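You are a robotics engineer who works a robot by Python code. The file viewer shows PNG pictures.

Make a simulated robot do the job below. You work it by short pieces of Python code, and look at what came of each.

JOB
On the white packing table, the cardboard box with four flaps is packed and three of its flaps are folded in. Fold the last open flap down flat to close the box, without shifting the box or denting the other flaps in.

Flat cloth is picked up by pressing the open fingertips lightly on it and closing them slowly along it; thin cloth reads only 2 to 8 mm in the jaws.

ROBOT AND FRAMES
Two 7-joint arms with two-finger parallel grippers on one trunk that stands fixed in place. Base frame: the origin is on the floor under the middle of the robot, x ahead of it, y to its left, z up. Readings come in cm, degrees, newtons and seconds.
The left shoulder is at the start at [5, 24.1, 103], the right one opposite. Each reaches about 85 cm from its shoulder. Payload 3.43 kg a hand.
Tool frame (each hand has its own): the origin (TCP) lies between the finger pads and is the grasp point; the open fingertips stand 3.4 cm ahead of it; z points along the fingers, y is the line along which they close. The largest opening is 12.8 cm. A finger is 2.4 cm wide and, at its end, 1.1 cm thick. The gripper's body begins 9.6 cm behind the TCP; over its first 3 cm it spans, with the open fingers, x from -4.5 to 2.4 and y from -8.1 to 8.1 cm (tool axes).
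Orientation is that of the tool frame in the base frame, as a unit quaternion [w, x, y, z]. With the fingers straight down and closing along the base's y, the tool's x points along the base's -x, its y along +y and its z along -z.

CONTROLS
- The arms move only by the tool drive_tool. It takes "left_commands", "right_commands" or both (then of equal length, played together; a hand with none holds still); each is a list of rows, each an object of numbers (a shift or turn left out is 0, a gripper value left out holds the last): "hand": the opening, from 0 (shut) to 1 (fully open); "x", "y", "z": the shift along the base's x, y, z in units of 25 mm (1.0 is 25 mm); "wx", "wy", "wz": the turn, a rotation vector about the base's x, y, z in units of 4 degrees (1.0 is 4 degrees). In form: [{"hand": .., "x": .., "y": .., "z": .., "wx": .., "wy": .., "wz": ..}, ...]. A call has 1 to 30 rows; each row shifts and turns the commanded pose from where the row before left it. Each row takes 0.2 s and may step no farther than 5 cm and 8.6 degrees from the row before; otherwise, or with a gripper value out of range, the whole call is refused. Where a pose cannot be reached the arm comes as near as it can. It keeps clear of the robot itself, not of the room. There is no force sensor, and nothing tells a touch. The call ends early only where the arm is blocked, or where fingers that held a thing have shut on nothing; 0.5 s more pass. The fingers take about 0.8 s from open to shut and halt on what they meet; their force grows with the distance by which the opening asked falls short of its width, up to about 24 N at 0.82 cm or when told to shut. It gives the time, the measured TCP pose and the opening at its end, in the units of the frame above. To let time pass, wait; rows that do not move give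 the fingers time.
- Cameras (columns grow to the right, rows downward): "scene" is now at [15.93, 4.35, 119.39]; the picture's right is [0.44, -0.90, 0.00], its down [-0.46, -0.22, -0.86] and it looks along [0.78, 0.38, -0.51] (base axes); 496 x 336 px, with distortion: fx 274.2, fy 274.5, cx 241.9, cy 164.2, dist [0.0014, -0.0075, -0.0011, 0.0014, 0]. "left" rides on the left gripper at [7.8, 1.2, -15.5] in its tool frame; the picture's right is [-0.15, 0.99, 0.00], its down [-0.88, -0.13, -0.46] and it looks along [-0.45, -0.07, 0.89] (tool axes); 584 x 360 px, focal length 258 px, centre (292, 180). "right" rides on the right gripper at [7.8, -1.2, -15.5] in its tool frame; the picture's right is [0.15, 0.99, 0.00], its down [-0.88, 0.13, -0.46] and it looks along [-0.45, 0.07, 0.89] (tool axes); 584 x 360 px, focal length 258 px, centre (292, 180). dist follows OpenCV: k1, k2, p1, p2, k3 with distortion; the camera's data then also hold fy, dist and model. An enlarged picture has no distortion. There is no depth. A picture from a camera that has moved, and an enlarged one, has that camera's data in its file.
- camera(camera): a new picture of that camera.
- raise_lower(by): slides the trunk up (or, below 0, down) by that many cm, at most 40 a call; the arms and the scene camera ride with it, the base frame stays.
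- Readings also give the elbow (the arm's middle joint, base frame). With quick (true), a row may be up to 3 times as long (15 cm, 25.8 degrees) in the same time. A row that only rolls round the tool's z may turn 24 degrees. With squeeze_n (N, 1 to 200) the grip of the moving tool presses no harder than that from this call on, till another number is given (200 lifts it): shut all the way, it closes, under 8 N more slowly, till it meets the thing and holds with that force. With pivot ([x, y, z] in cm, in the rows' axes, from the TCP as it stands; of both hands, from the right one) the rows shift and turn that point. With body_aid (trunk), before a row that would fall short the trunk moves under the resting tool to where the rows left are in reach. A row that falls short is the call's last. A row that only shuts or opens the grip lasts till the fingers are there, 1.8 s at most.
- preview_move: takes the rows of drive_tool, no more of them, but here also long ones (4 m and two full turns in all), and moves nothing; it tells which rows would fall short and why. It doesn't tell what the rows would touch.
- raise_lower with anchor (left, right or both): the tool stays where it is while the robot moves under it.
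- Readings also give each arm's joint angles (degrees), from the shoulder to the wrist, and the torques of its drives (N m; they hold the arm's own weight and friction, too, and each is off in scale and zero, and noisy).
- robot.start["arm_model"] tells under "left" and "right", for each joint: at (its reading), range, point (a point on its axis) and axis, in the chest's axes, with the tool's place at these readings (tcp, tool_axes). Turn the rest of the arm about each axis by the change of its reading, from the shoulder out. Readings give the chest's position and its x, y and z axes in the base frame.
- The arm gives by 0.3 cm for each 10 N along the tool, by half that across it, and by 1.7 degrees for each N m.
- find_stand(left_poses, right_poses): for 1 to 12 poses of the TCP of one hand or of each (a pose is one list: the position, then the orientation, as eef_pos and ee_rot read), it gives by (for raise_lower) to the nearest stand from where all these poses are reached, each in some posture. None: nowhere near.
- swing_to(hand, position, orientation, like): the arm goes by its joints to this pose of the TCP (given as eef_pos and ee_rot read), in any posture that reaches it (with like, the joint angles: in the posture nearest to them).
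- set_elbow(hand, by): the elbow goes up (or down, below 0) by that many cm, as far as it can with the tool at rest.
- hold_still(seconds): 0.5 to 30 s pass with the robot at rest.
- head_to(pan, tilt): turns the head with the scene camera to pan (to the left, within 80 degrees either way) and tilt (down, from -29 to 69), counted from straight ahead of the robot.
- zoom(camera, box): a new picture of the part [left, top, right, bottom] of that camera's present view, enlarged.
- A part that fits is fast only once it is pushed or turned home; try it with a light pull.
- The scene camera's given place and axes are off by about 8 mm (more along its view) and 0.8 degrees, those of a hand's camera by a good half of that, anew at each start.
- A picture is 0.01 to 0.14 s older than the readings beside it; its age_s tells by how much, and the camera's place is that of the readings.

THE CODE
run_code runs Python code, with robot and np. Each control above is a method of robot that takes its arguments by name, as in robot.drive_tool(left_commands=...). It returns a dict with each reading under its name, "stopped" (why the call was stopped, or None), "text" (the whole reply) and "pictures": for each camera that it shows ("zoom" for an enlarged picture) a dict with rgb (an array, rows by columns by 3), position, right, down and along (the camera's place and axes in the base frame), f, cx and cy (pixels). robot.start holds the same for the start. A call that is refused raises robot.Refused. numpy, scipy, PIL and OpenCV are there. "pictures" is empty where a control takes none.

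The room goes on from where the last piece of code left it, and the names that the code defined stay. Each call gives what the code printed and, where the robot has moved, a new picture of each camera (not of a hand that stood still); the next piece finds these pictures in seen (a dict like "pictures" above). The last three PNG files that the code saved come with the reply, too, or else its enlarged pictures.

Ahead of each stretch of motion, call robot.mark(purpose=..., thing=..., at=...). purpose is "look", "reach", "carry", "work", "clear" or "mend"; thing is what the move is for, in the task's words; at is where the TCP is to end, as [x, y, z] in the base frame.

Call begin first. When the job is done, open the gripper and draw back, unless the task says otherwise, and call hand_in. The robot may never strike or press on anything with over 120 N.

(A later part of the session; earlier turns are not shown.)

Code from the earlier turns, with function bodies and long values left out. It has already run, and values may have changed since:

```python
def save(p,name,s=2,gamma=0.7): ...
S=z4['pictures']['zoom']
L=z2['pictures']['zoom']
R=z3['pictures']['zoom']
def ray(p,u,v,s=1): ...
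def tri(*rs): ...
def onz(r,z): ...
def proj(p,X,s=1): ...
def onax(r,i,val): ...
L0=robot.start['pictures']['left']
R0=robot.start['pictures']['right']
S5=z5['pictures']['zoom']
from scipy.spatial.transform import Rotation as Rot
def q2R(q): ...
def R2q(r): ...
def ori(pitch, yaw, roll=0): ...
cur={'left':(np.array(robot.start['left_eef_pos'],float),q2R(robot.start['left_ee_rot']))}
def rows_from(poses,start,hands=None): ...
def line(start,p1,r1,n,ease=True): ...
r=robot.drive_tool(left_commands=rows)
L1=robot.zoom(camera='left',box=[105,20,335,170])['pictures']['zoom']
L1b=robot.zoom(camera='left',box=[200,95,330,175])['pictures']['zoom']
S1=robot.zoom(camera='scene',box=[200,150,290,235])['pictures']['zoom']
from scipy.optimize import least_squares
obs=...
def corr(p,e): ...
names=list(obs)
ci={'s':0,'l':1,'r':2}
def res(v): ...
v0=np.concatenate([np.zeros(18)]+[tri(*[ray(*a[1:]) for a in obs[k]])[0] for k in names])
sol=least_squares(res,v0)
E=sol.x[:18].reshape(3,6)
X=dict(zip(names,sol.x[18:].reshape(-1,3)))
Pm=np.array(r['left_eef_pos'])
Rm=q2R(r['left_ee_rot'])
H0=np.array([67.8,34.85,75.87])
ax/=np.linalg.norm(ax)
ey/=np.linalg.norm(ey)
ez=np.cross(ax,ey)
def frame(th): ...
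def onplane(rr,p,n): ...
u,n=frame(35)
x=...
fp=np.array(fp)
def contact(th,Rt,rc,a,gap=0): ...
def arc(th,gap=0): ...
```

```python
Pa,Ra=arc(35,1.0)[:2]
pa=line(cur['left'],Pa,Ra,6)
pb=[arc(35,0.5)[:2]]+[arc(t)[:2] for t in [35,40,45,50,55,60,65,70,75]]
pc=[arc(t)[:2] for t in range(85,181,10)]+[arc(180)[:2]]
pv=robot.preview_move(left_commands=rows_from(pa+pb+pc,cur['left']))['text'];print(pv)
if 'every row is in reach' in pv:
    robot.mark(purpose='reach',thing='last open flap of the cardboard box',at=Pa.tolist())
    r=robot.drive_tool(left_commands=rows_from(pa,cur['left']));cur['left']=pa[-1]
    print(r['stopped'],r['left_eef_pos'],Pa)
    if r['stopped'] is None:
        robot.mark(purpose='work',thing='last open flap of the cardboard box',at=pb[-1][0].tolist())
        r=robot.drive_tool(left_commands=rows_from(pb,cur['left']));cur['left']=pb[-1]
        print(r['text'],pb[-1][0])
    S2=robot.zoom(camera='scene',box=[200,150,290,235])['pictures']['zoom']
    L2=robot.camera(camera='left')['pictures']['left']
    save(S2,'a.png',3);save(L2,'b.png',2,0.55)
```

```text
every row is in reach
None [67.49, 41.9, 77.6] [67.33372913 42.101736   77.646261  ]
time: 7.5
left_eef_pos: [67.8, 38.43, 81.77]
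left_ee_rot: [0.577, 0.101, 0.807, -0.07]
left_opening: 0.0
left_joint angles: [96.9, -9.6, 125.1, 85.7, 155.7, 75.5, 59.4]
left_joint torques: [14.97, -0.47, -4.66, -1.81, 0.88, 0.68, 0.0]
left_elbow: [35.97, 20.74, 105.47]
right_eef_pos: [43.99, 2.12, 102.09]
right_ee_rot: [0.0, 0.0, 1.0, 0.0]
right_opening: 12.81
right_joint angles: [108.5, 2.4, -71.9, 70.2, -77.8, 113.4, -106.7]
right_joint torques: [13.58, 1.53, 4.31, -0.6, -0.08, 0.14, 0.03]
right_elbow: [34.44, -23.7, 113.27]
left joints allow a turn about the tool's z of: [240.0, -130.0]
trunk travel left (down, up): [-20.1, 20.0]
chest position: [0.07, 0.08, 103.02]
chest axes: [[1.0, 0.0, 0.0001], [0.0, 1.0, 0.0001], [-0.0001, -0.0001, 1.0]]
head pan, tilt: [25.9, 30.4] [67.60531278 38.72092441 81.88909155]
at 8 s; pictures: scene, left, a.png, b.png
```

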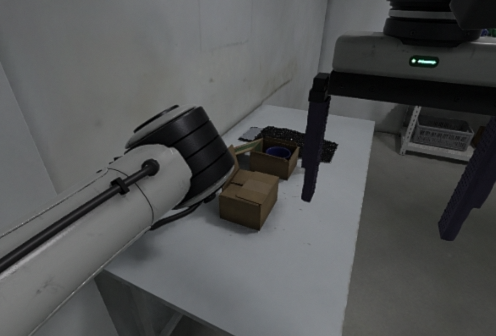

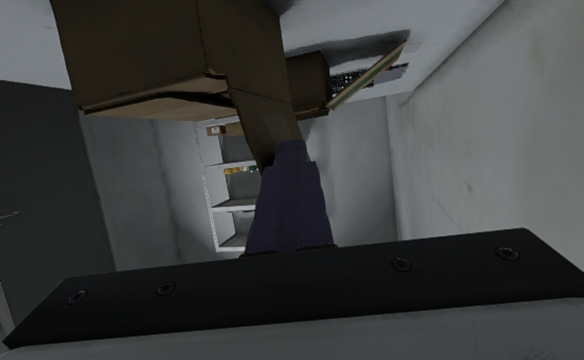

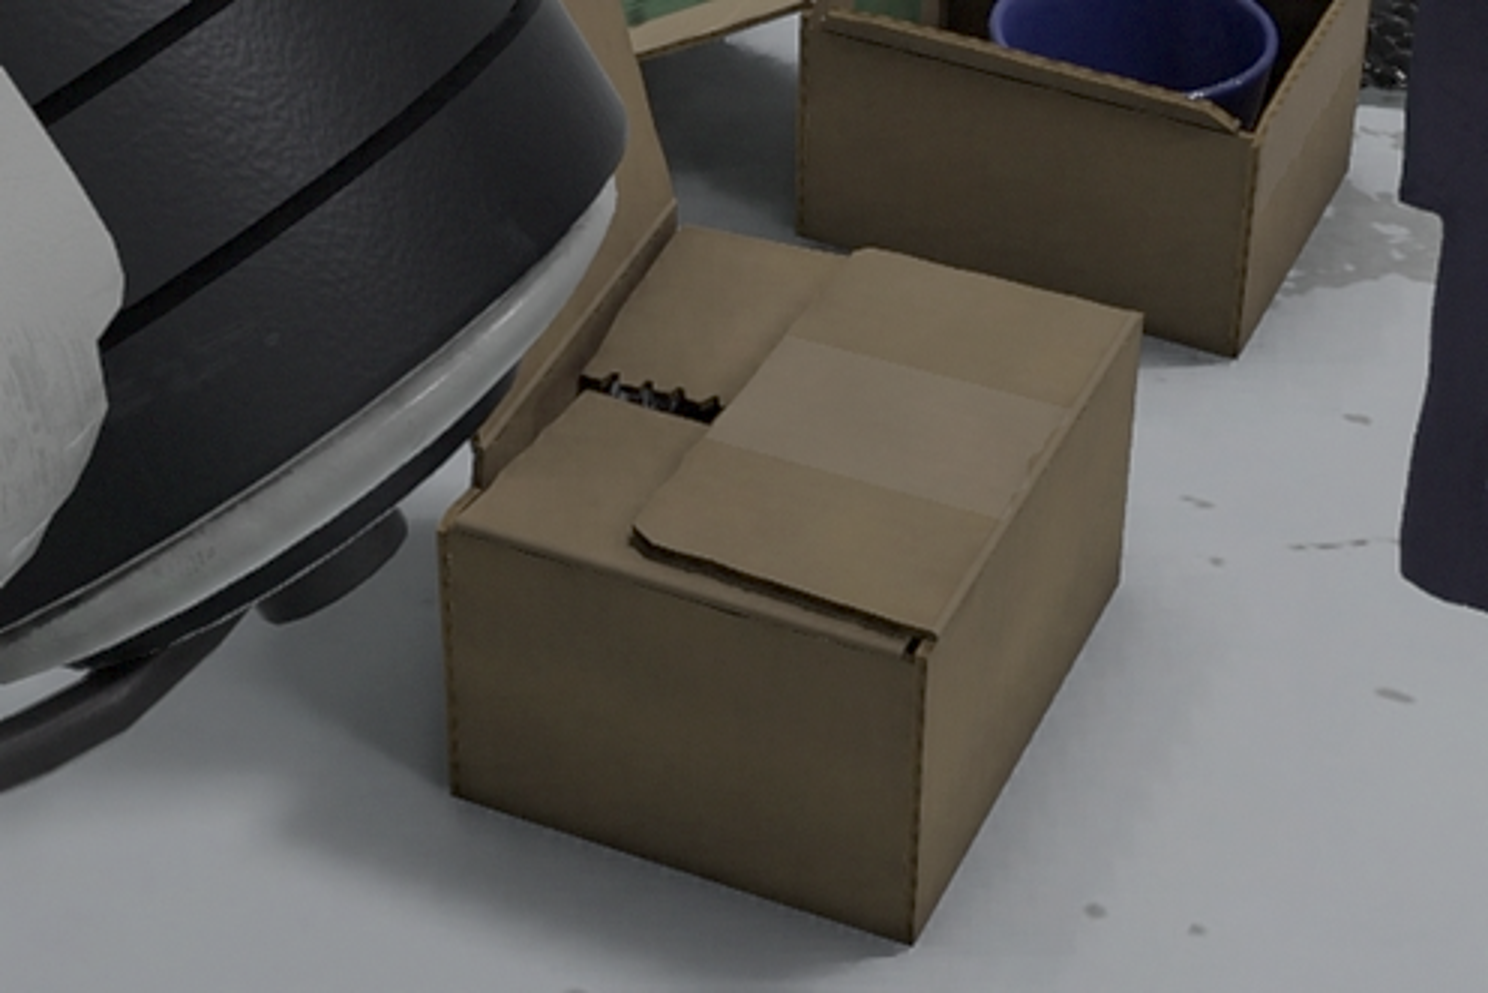

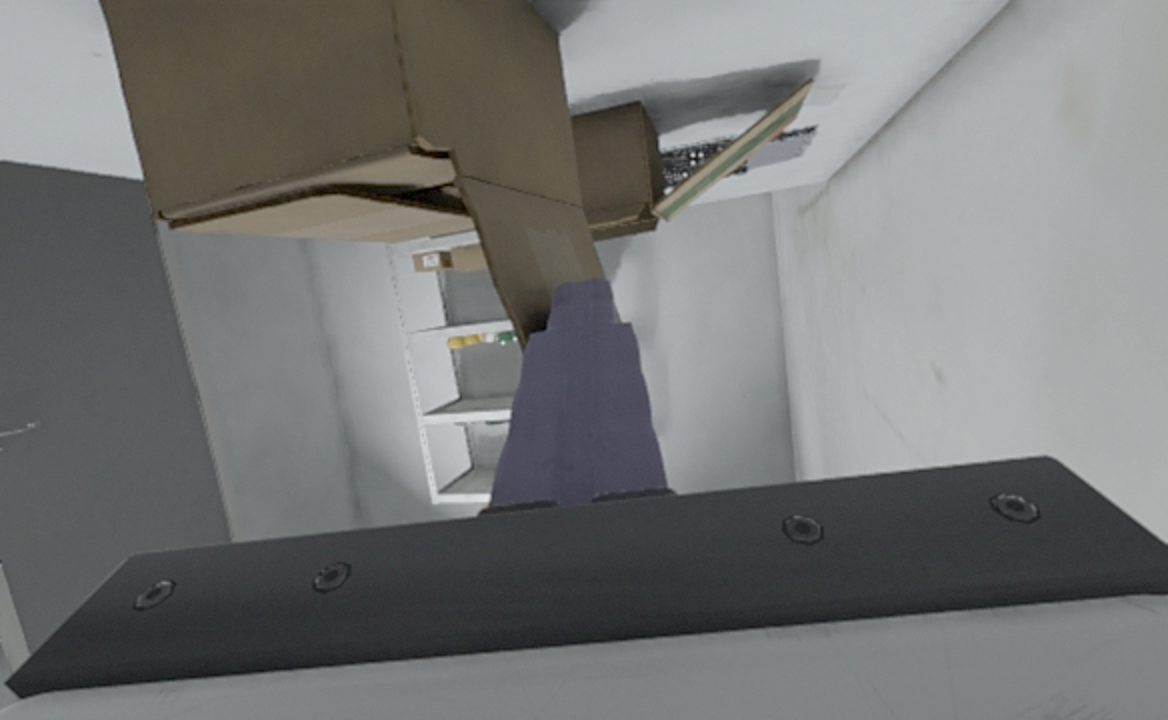

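```python
L2z=robot.zoom(camera='left',box=[70,10,320,170])['pictures']['zoom']
pc=[arc(t)[:2] for t in [79,85,92,99,106,113,120,127,134,141,148,154,159,163]]
robot.mark(purpose='work',thing='last open flap of the cardboard box',at=pc[-1][0].tolist())
r=robot.drive_tool(left_commands=rows_from(pc,cur['left']));cur['left']=pc[-1]
print(r['text'],pc[-1][0])
S3=robot.zoom(camera='scene',box=[200,150,290,235])['pictures']['zoom']
L3=robot.zoom(camera='left',box=[130,10,400,180])['pictures']['zoom']
save(S3,'a.png',3);save(L3,'b.png',2,0.55);save(L2z,'c.png',2,0.55)
```

```text
time: 11.0
left_eef_pos: [68.95, 30.91, 80.43]
left_ee_rot: [0.488, 0.051, 0.871, -0.027]
left_opening: 0.0
left_joint angles: [109.9, -18.4, 140.1, 89.9, 145.7, 48.3, 61.2]
left_joint torques: [14.35, 0.35, -4.04, -3.04, 0.53, 0.56, 0.14]
left_elbow: [33.61, 15.56, 111.71]
right_eef_pos: [44.0, 2.13, 102.08]
right_ee_rot: [0.0, 0.0, 1.0, 0.0]
right_opening: 12.81
right_joint angles: [108.4, 2.4, -71.9, 70.3, -77.8, 113.3, -106.7]
right_joint torques: [13.47, 0.62, 4.6, -0.55, -0.06, 0.14, -0.01]
right_elbow: [34.44, -23.7, 113.27]
left joints allow a turn about the tool's z of: [0.0, -110.0]
trunk travel left (down, up): [-20.1, 20.0]
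chest position: [0.08, 0.1, 103.06]
chest axes: [[1.0, 0.0, 0.0], [0.0, 1.0, -0.0001], [0.0, 0.0001, 1.0]]
head pan, tilt: [25.9, 30.4] [68.81593664 31.00014843 80.44626305]
at 11 s; pictures: scene, left, a.png, b.png, c.png
```

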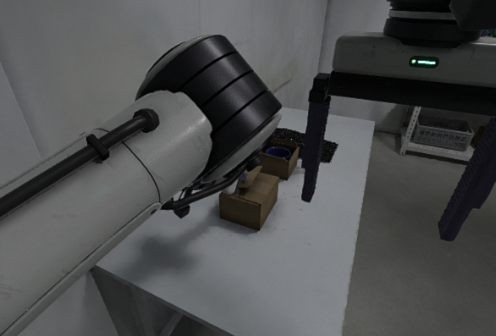

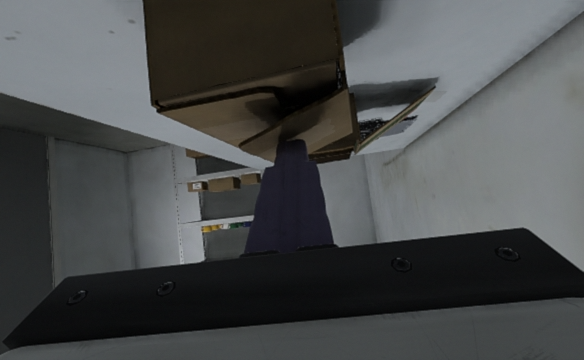

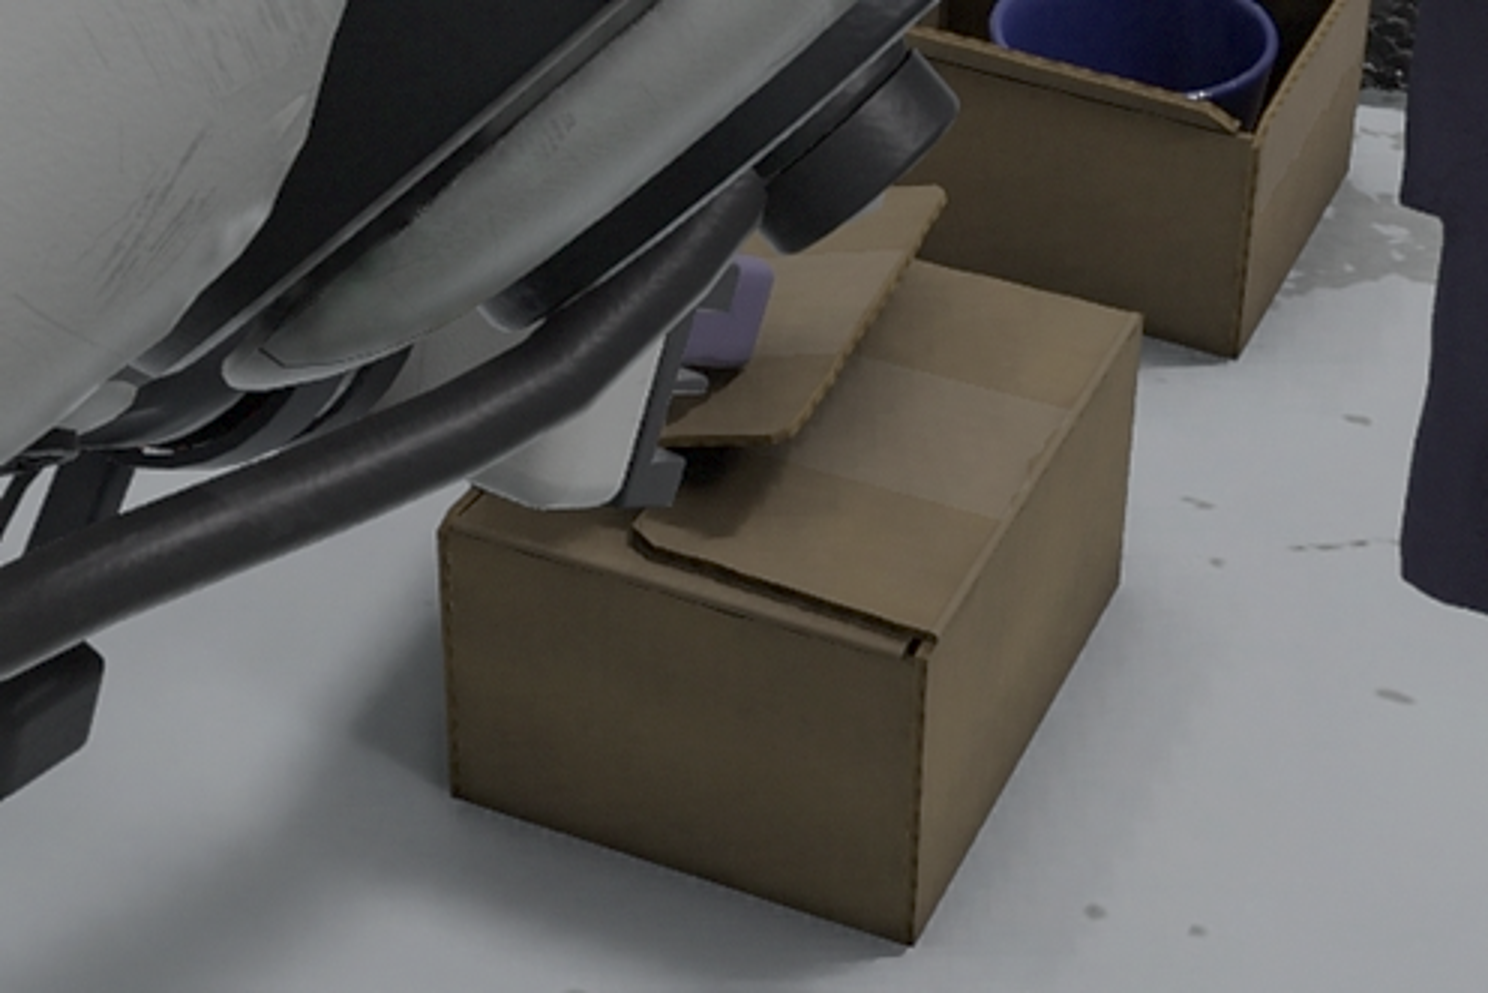

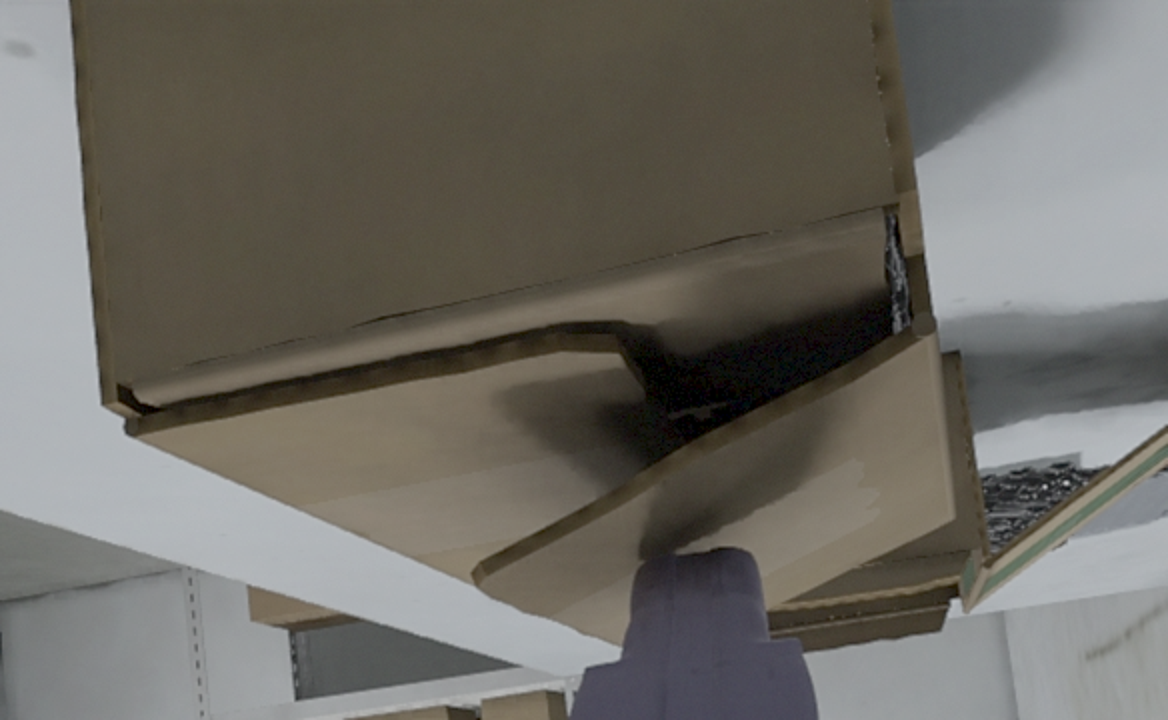

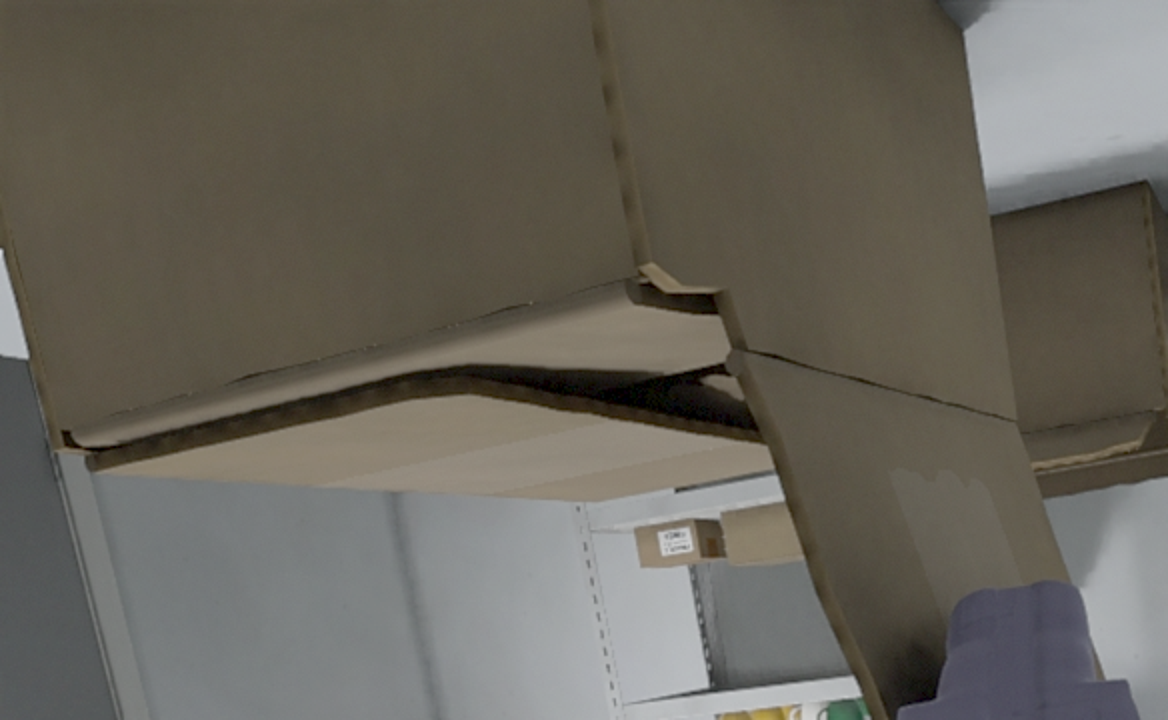

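```python
obs['NRT']+=[('l',L3,103,404,2),('l',L2z,53,451,2)]
obs['NLT']+=[('l',L3,917,190,2),('l',L2z,652,262,2)]
obs['hN']+=[('l',L3,924,324,2),('l',L2z,738,361,2)]
obs['hF']+=[('l',L2z,1011,423,2),('l',L3,948,516,2)]
obs['chN']+=[('l',L3,125,433,2),('l',L2z,87,468,2)]
obs['cfN']=[('s',S,655,543,3),('l',L,470,460,2),('l',L3,562,350,2),('l',L2z,415,396,2)]
obs['cfN2']=[('s',S,635,526,3),('l',L,501,468,2),('l',L3,618,352,2),('l',L2z,467,393,2),('l',L1,470,531,2)]
obs['tipN3']=[('s',S3,775,435,3),('l',L3,487,575,2)]
obs['spot3']=[('s',S,1394,695,3),('r',R,25,502,2),('l',L3,20,47,2)]
print('spot3?',tri(*[ray(*a[1:]) for a in obs['spot3']]));del obs['spot3']
names=list(obs)
v0=np.concatenate([np.zeros(18)]+[tri(*[ray(*a[1:]) for a in obs[k]])[0] for k in names])
sol=least_squares(res,v0,loss='soft_l1');E=sol.x[:18].reshape(3,6);X=dict(zip(names,sol.x[18:].reshape(-1,3)))
print(sol.cost,E.round(2))
for k in names: print(k,X[k].round(2))
Pm=np.array(r['left_eef_pos']);Rm=q2R(r['left_ee_rot'])
print('corner',Pm+Rm.apply([1.2,-1.0,3.4]))
print(np.degrees((Rm*cur['left'][1].inv()).as_rotvec()))
L3b=robot.zoom(camera='left',box=[220,70,360,160])['pictures']['zoom']
save(L3b,'b.png',2,0.5)
```

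```text
spot3? (array([77.57, 15.63, 65.23]), [2.98, 2.35, 5.21])
15.354029913438271 [[ 0.03  0.09  1.28 -0.53  0.24  0.15]
 [-0.18  0.27  0.58  0.08  0.19 -0.23]
 [ 0.33 -0.11 -0.52  0.14  0.24 -0.  ]]
NRB [65.88 23.34 67.19]
NLB [65.72 34.93 67.18]
NRT [65.87 23.33 75.39]
NLT [65.72 34.91 74.95]
hN [67.6 34.9 75.9]
hF [79.14 35.66 75.81]
chN [66.39 23.26 75.62]
spot [68.61 20.   67.18]
spot2 [61.24 29.4  67.2 ]
cfN [66.61 29.95 75.63]
cfF [79.2  30.66 75.75]
tipF [78.13 41.97 80.38]
tc [40.02  0.6  67.19]
B2NL [91.73 37.74 67.19]
cfN2 [66.9  30.67 75.69]
tipN3 [68.26 27.89 78.17]
corner [71.09317234 29.66252246 77.62810562]
[ 0.15154121 -0.05746555 -0.18555887]
at 11 s; pictures: b.png
```

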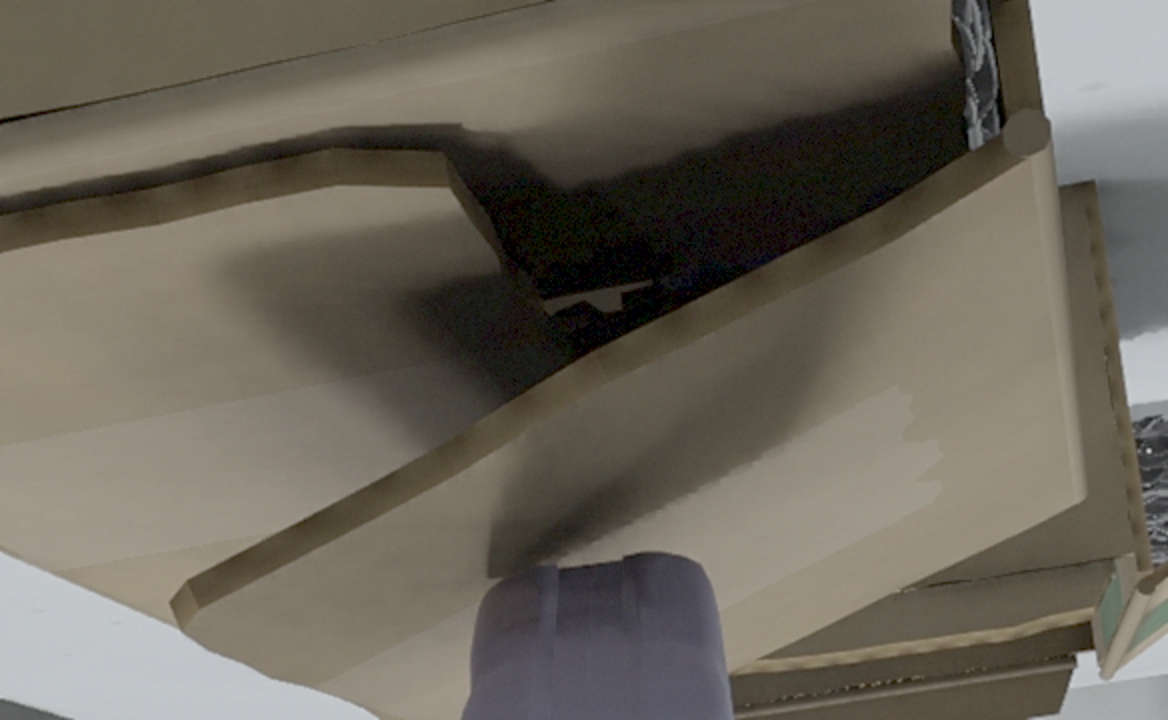

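```python
pd=[arc(t)[:2] for t in [166,170,174,177,179,180]]
print(robot.preview_move(left_commands=rows_from(pd,cur['left']))['text'])
robot.mark(purpose='work',thing='last open flap of the cardboard box',at=pd[-1][0].tolist())
r=robot.drive_tool(left_commands=rows_from(pd,cur['left']));cur['left']=pd[-1]
print(r['text'],pd[-1][0])
S4=robot.zoom(camera='scene',box=[200,150,290,235])['pictures']['zoom']
L4=robot.zoom(camera='left',box=[130,10,400,180])['pictures']['zoom']
L4b=robot.zoom(camera='left',box=[220,80,370,170])['pictures']['zoom']
save(S4,'a.png',3);save(L4,'b.png',2,0.55);save(L4b,'c.png',2,0.5)
```

```text
every row is in reach
time: 12.6
left_eef_pos: [69.17, 30.1, 78.89]
left_ee_rot: [0.47, 0.03, 0.882, -0.019]
left_opening: 0.0
left_joint angles: [109.9, -18.7, 142.9, 88.4, 145.7, 42.4, 62.1]
left_joint torques: [14.65, -0.25, -4.13, -3.2, 0.56, 0.48, 0.09]
left_elbow: [33.54, 15.14, 111.53]
right_eef_pos: [44.0, 2.13, 102.08]
right_ee_rot: [0.0, 0.0, 1.0, 0.0]
right_opening: 12.81
right_joint angles: [108.4, 2.4, -71.9, 70.3, -77.8, 113.3, -106.7]
right_joint torques: [13.41, 1.28, 4.35, -0.75, -0.07, 0.17, 0.04]
right_elbow: [34.44, -23.7, 113.27]
left joints allow a turn about the tool's z of: [0.0, -110.0]
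trunk travel left (down, up): [-20.1, 20.0]
chest position: [0.08, 0.09, 103.06]
chest axes: [[1.0, 0.0, 0.0], [0.0, 1.0, 0.0], [0.0, 0.0, 1.0]]
head pan, tilt: [25.9, 30.4] [69.04426067 30.24973993 78.89834405]
at 13 s; pictures: scene, left, a.png, b.png, c.png
```

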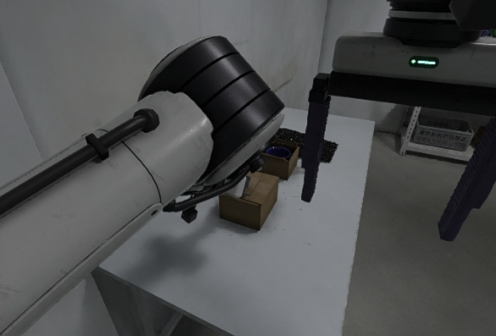

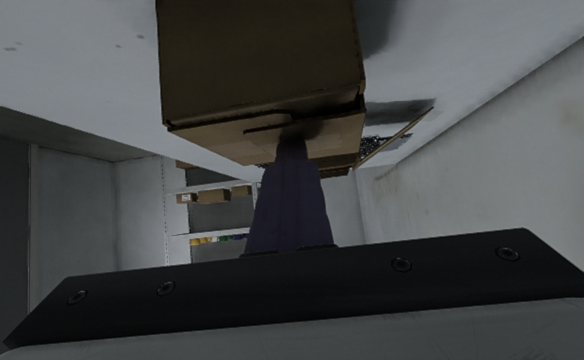

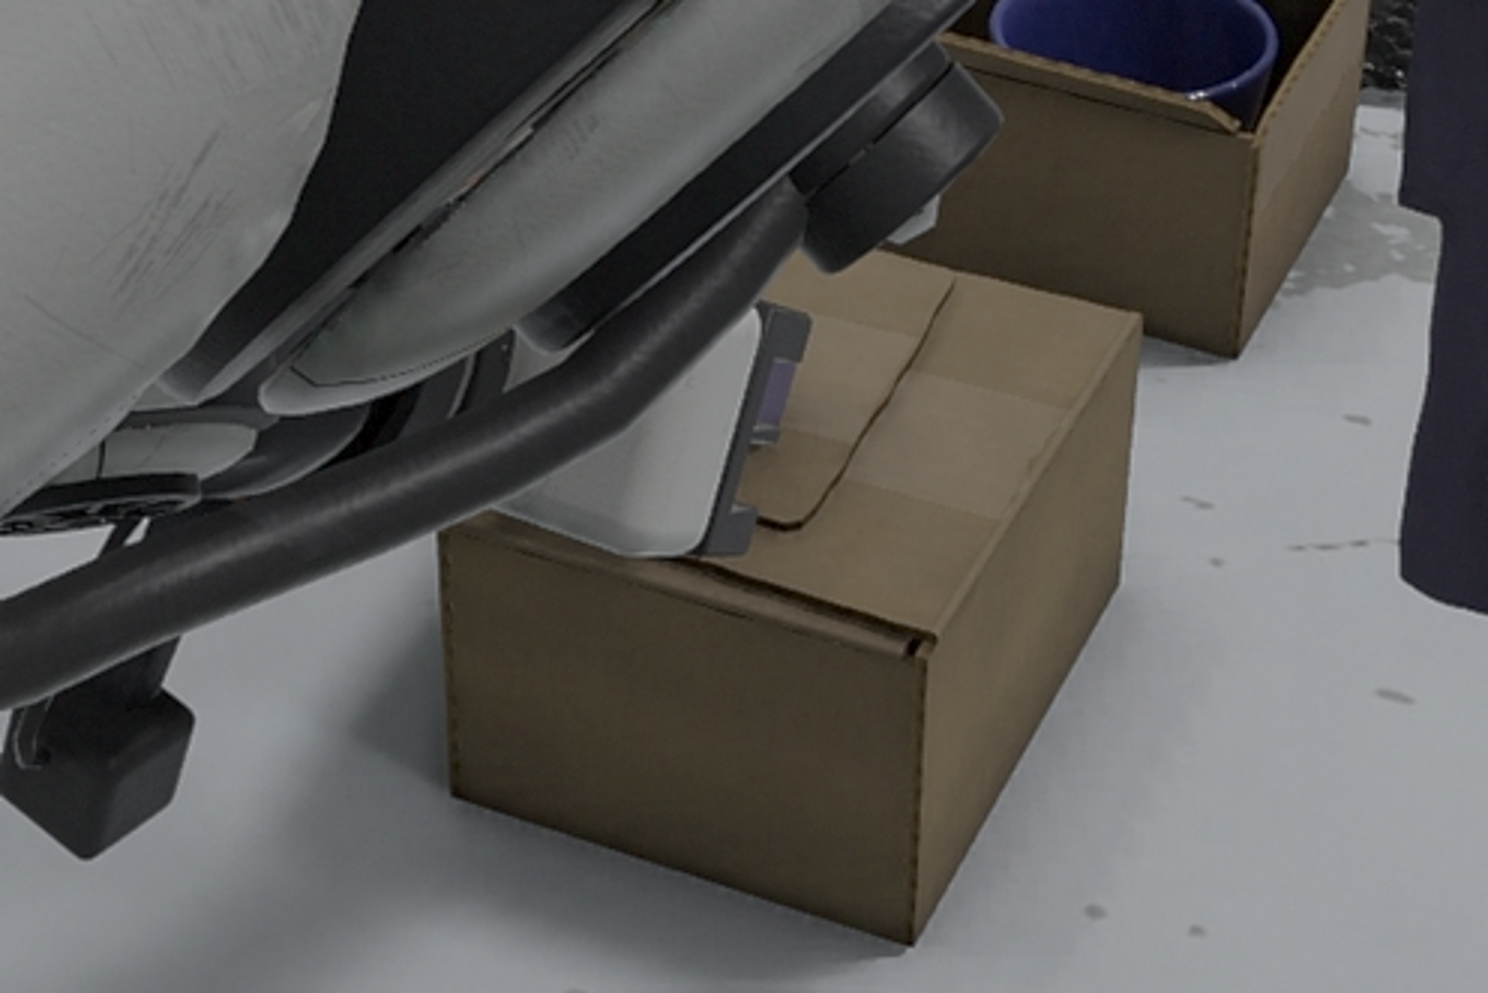

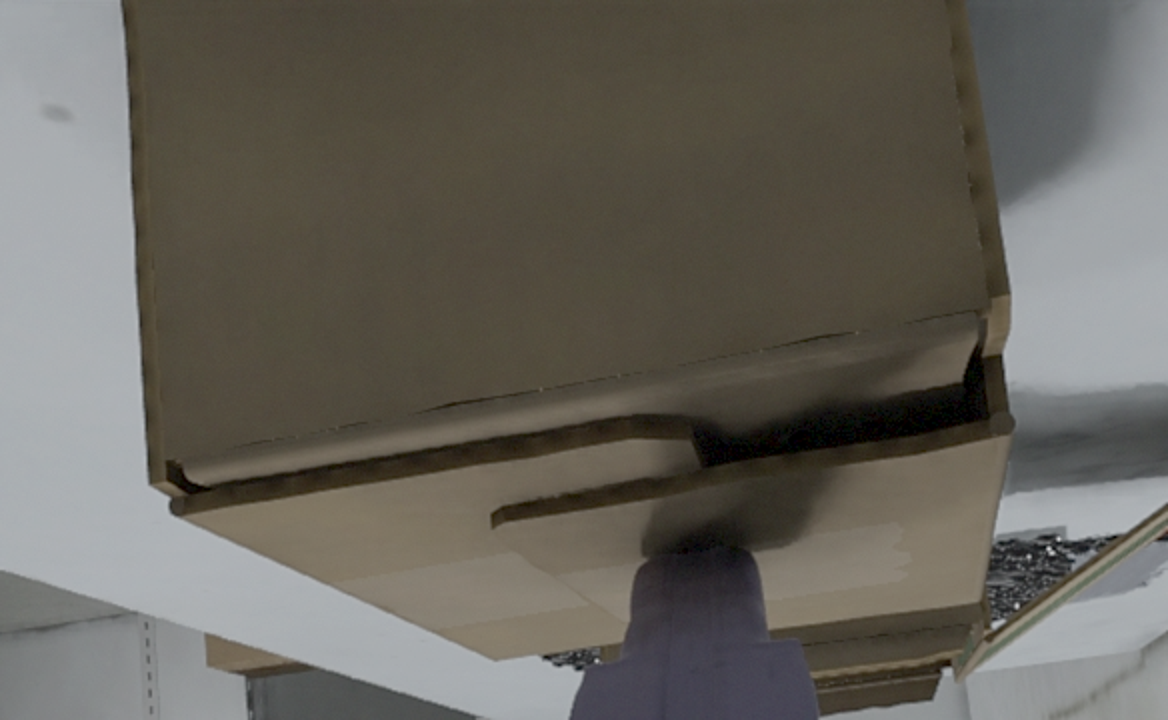

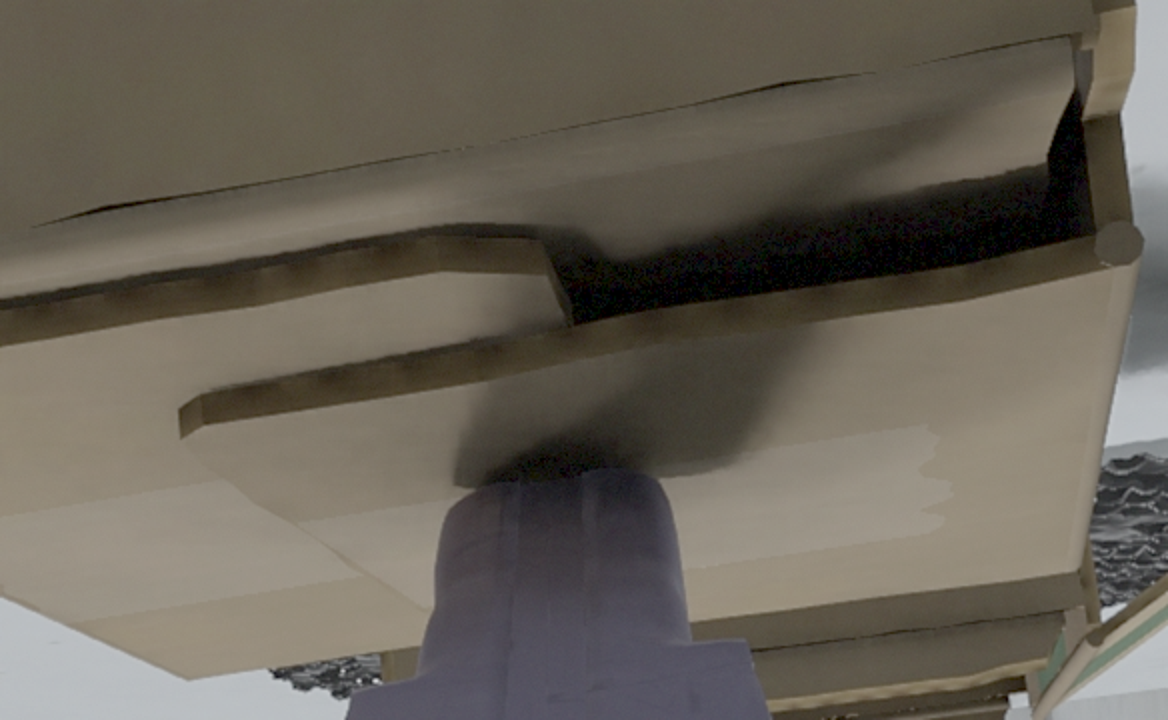

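```python
P0,Rc=cur['left']
pe=[(P0+np.array(d),Rc) for d in [(0,0,0.3),(0,0.05,1.1),(-0.3,0.4,2.4),(-0.8,1.0,3.6)]]
print(robot.preview_move(left_commands=rows_from(pe,cur['left']))['text'])
robot.mark(purpose='clear',thing='last open flap of the cardboard box',at=pe[-1][0].tolist())
r=robot.drive_tool(left_commands=rows_from(pe,cur['left']));cur['left']=pe[-1]
print(r['text'])
S6=robot.zoom(camera='scene',box=[200,150,290,235])['pictures']['zoom']
L6=robot.zoom(camera='left',box=[130,0,400,170])['pictures']['zoom']
save(S6,'a.png',3);save(L6,'b.png',2,0.55)
```

```text
every row is in reach
time: 13.8
left_eef_pos: [68.29, 31.2, 82.4]
left_ee_rot: [0.469, 0.029, 0.883, -0.017]
left_opening: 0.0
left_joint angles: [116.3, -17.3, 144.1, 92.3, 140.1, 42.7, 63.2]
left_joint torques: [14.44, 0.51, -3.95, -3.79, 0.49, 0.56, 0.08]
left_elbow: [32.63, 15.86, 114.75]
right_eef_pos: [44.0, 2.12, 102.08]
right_ee_rot: [0.0, 0.0, 1.0, 0.0]
right_opening: 12.81
right_joint angles: [108.4, 2.4, -71.9, 70.3, -77.8, 113.3, -106.6]
right_joint torques: [13.79, 1.64, 4.5, -0.83, 0.0, 0.09, -0.05]
right_elbow: [34.18, -23.43, 113.33]
left joints allow a turn about the tool's z of: [0.0, -110.0]
trunk travel left (down, up): [-20.1, 20.0]
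chest position: [-0.06, -0.03, 102.93]
chest axes: [[1.0, 0.0, 0.0], [0.0, 1.0, 0.0], [0.0, 0.0, 1.0]]
head pan, tilt: [25.9, 30.4]
at 14 s; pictures: scene, left, a.png, b.png
```

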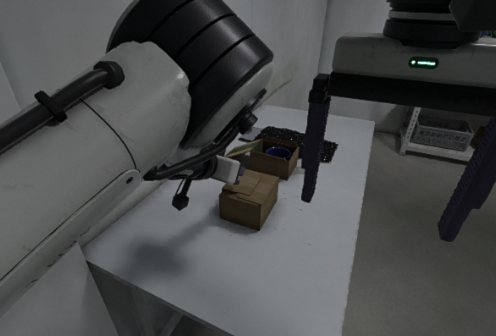

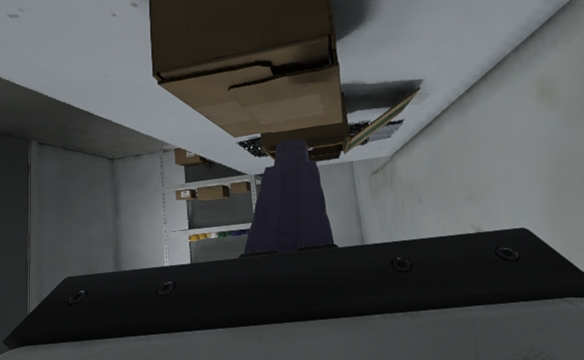

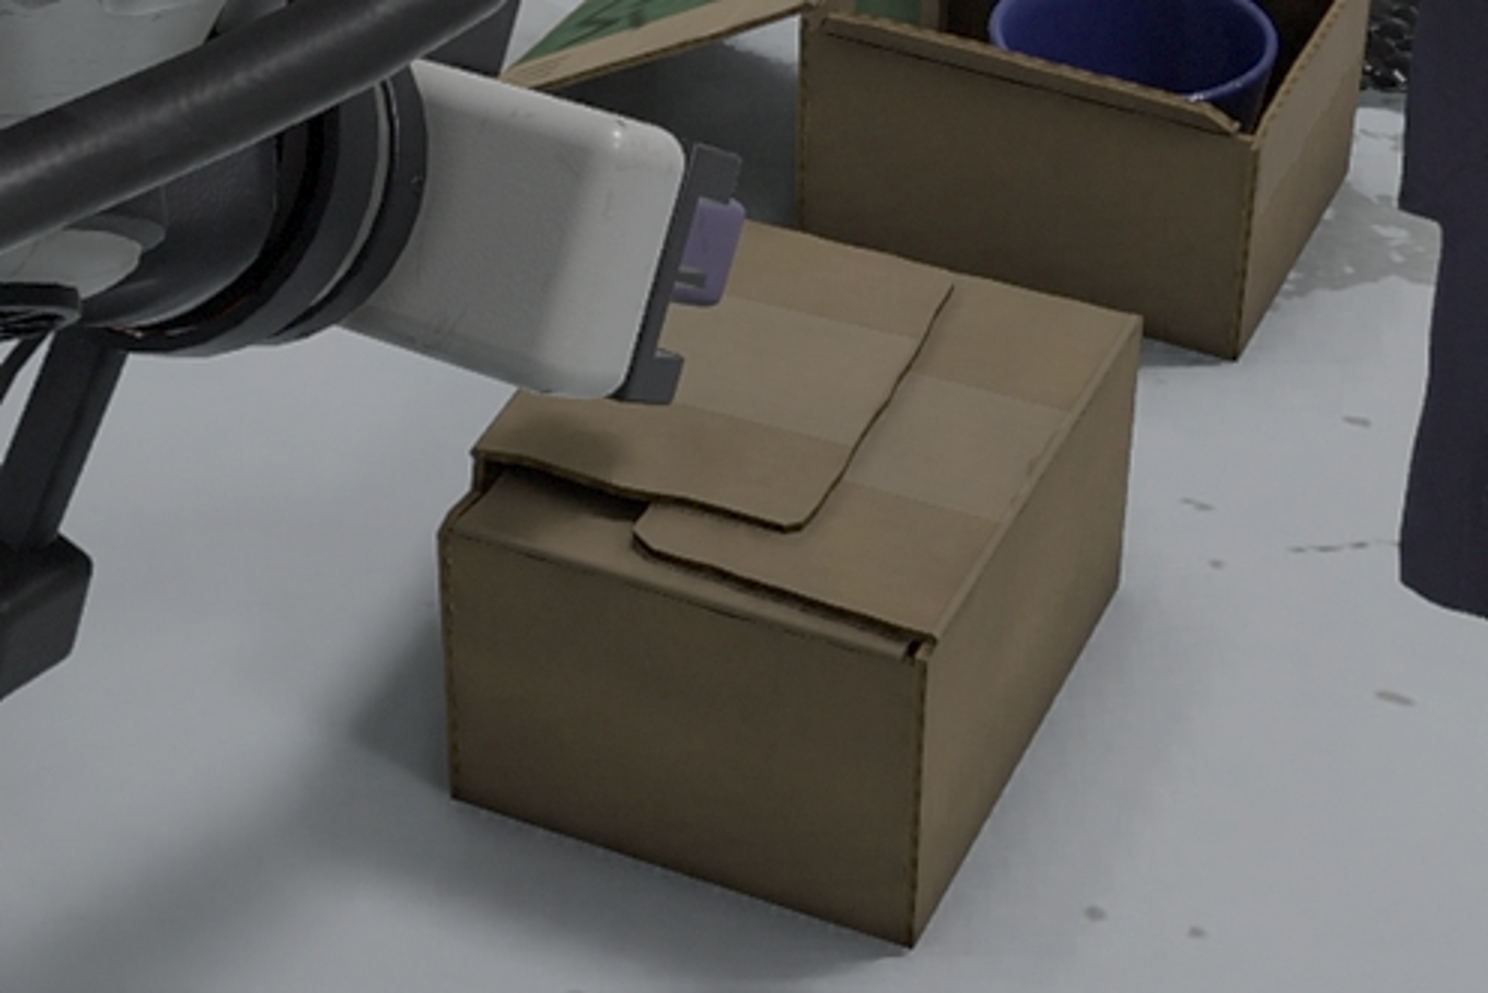

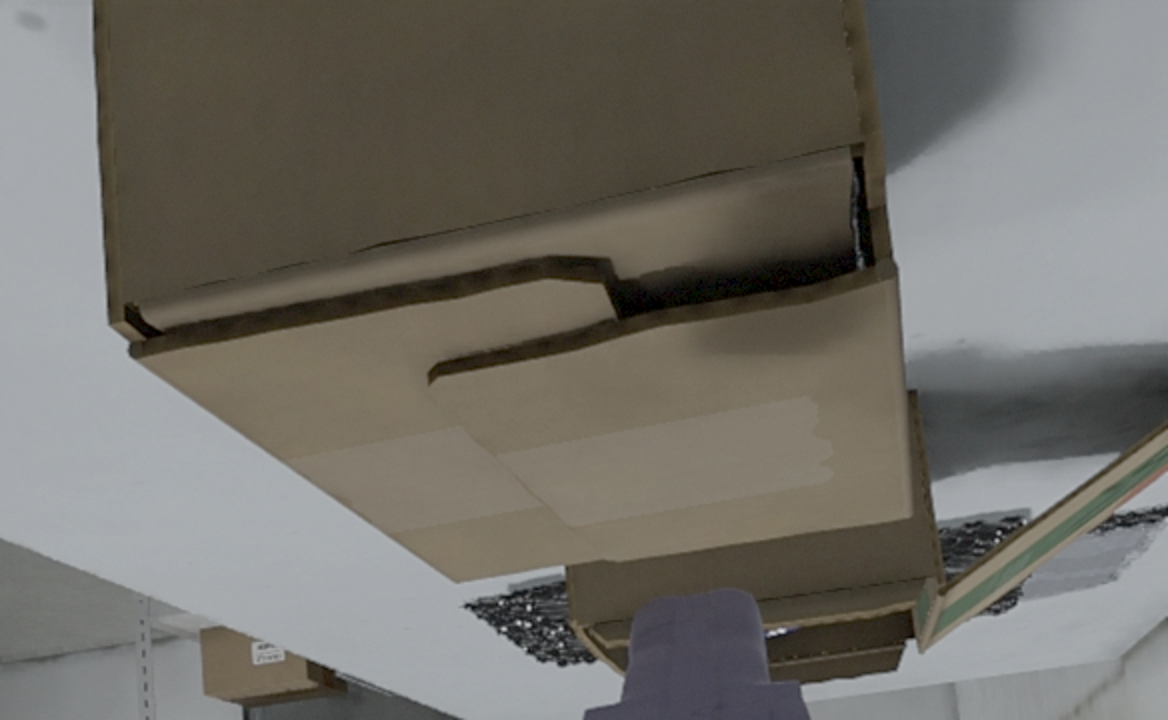

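```python
Pf=np.array([58.,39.,90.]);Rf=ori(48,-4)
pf=line(cur['left'],Pf,Rf,8)
rows=rows_from(pf,cur['left'],[min(1,(i+1)/6) for i in range(8)])
pv=robot.preview_move(left_commands=rows)['text'];print(pv)
if 'every row is in reach' in pv:
    robot.mark(purpose='clear',thing='cardboard box',at=Pf.tolist())
    r=robot.drive_tool(left_commands=rows);cur['left']=pf[-1]
    print(r['text'])
    S7=robot.zoom(camera='scene',box=[200,150,290,235])['pictures']['zoom']
    L7=robot.zoom(camera='left',box=[130,0,400,170])['pictures']['zoom']
    save(S7,'a.png',3);save(L7,'b.png',2,0.55)
```

```text
every row is in reach
time: 15.8
left_eef_pos: [58.09, 38.89, 90.02]
left_ee_rot: [0.407, 0.031, 0.913, -0.016]
left_opening: 12.79
left_joint angles: [133.8, -12.0, 136.5, 108.1, 112.4, 50.5, 71.2]
left_joint torques: [12.59, -1.74, -3.45, -3.45, 0.68, 0.39, 0.06]
left_elbow: [28.13, 19.19, 123.24]
right_eef_pos: [44.0, 2.13, 102.08]
right_ee_rot: [0.0, 0.0, 1.0, 0.0]
right_opening: 12.81
right_joint angles: [108.4, 2.4, -71.9, 70.3, -77.9, 113.3, -106.6]
right_joint torques: [13.67, 1.22, 4.29, -0.46, -0.07, 0.16, -0.02]
right_elbow: [34.18, -23.43, 113.33]
left joints allow a turn about the tool's z of: [40.0, -100.0]
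trunk travel left (down, up): [-20.1, 20.0]
chest position: [-0.06, -0.03, 102.94]
chest axes: [[1.0, 0.0, 0.0], [0.0, 1.0, 0.0], [0.0, 0.0, 1.0]]
head pan, tilt: [25.9, 30.4]
at 16 s; pictures: scene, left, a.png, b.png
```

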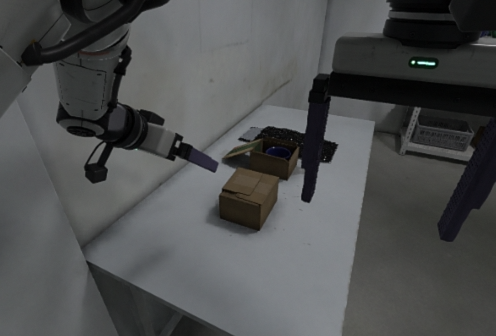

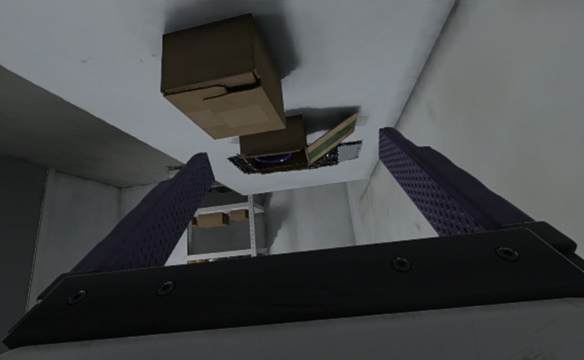

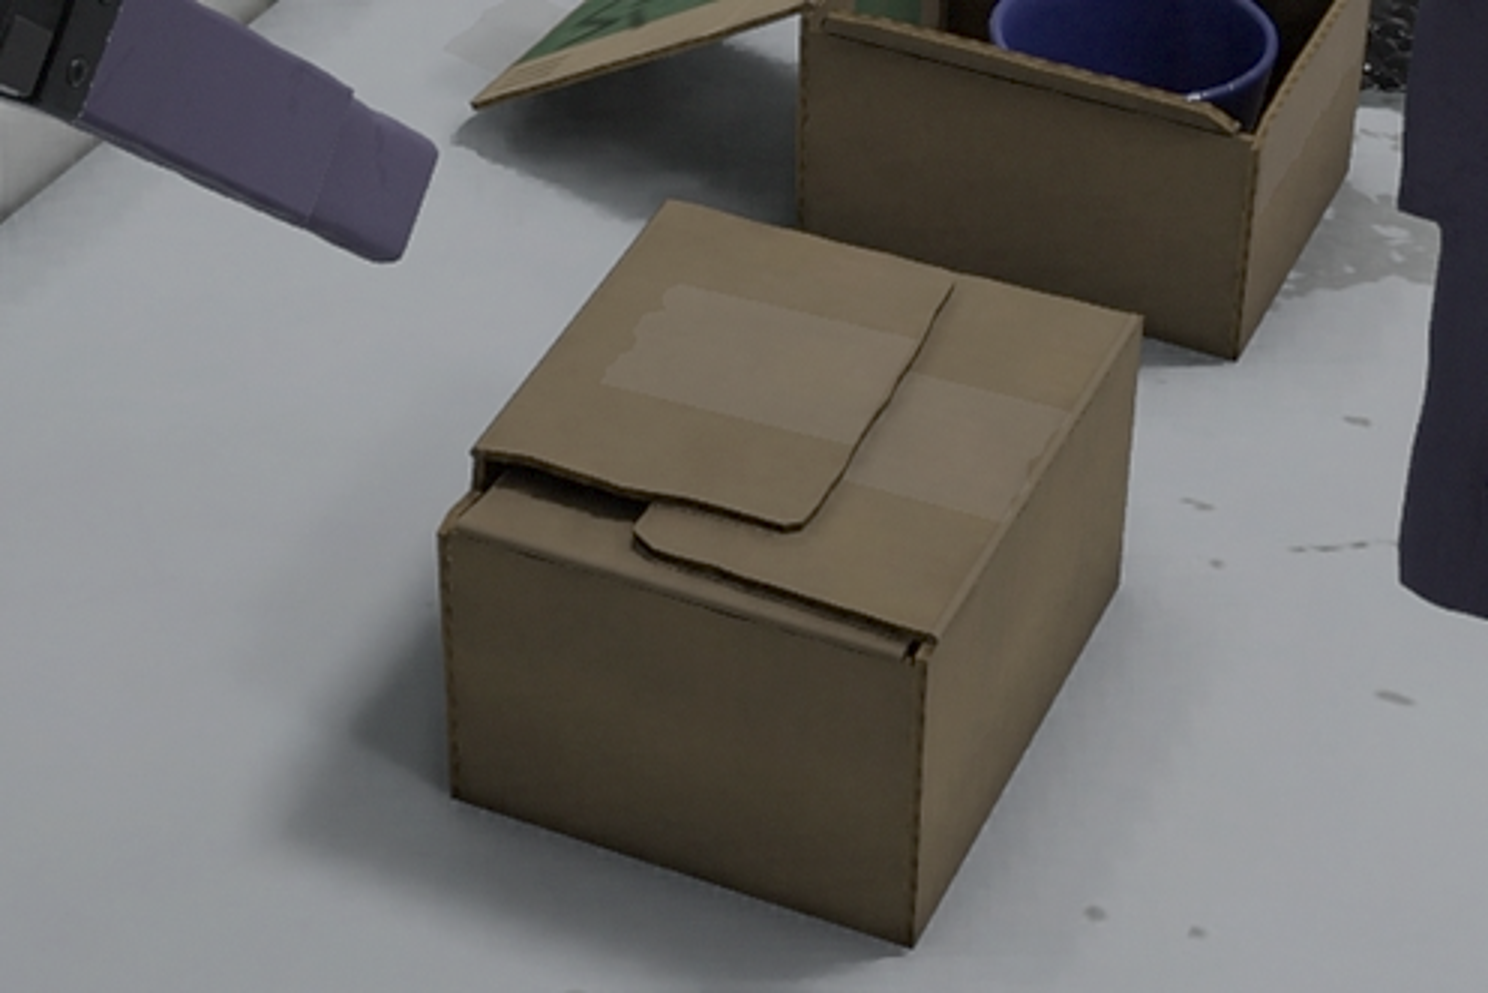

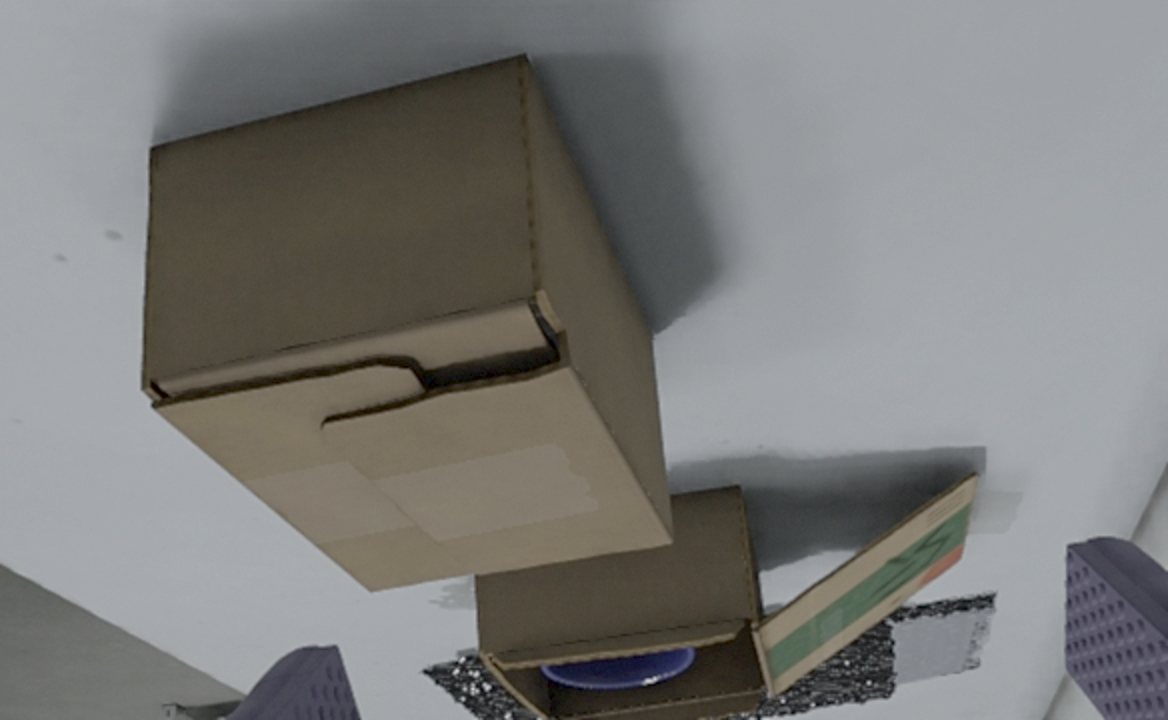

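Request:
hand_in()

```text
Handed in.
```

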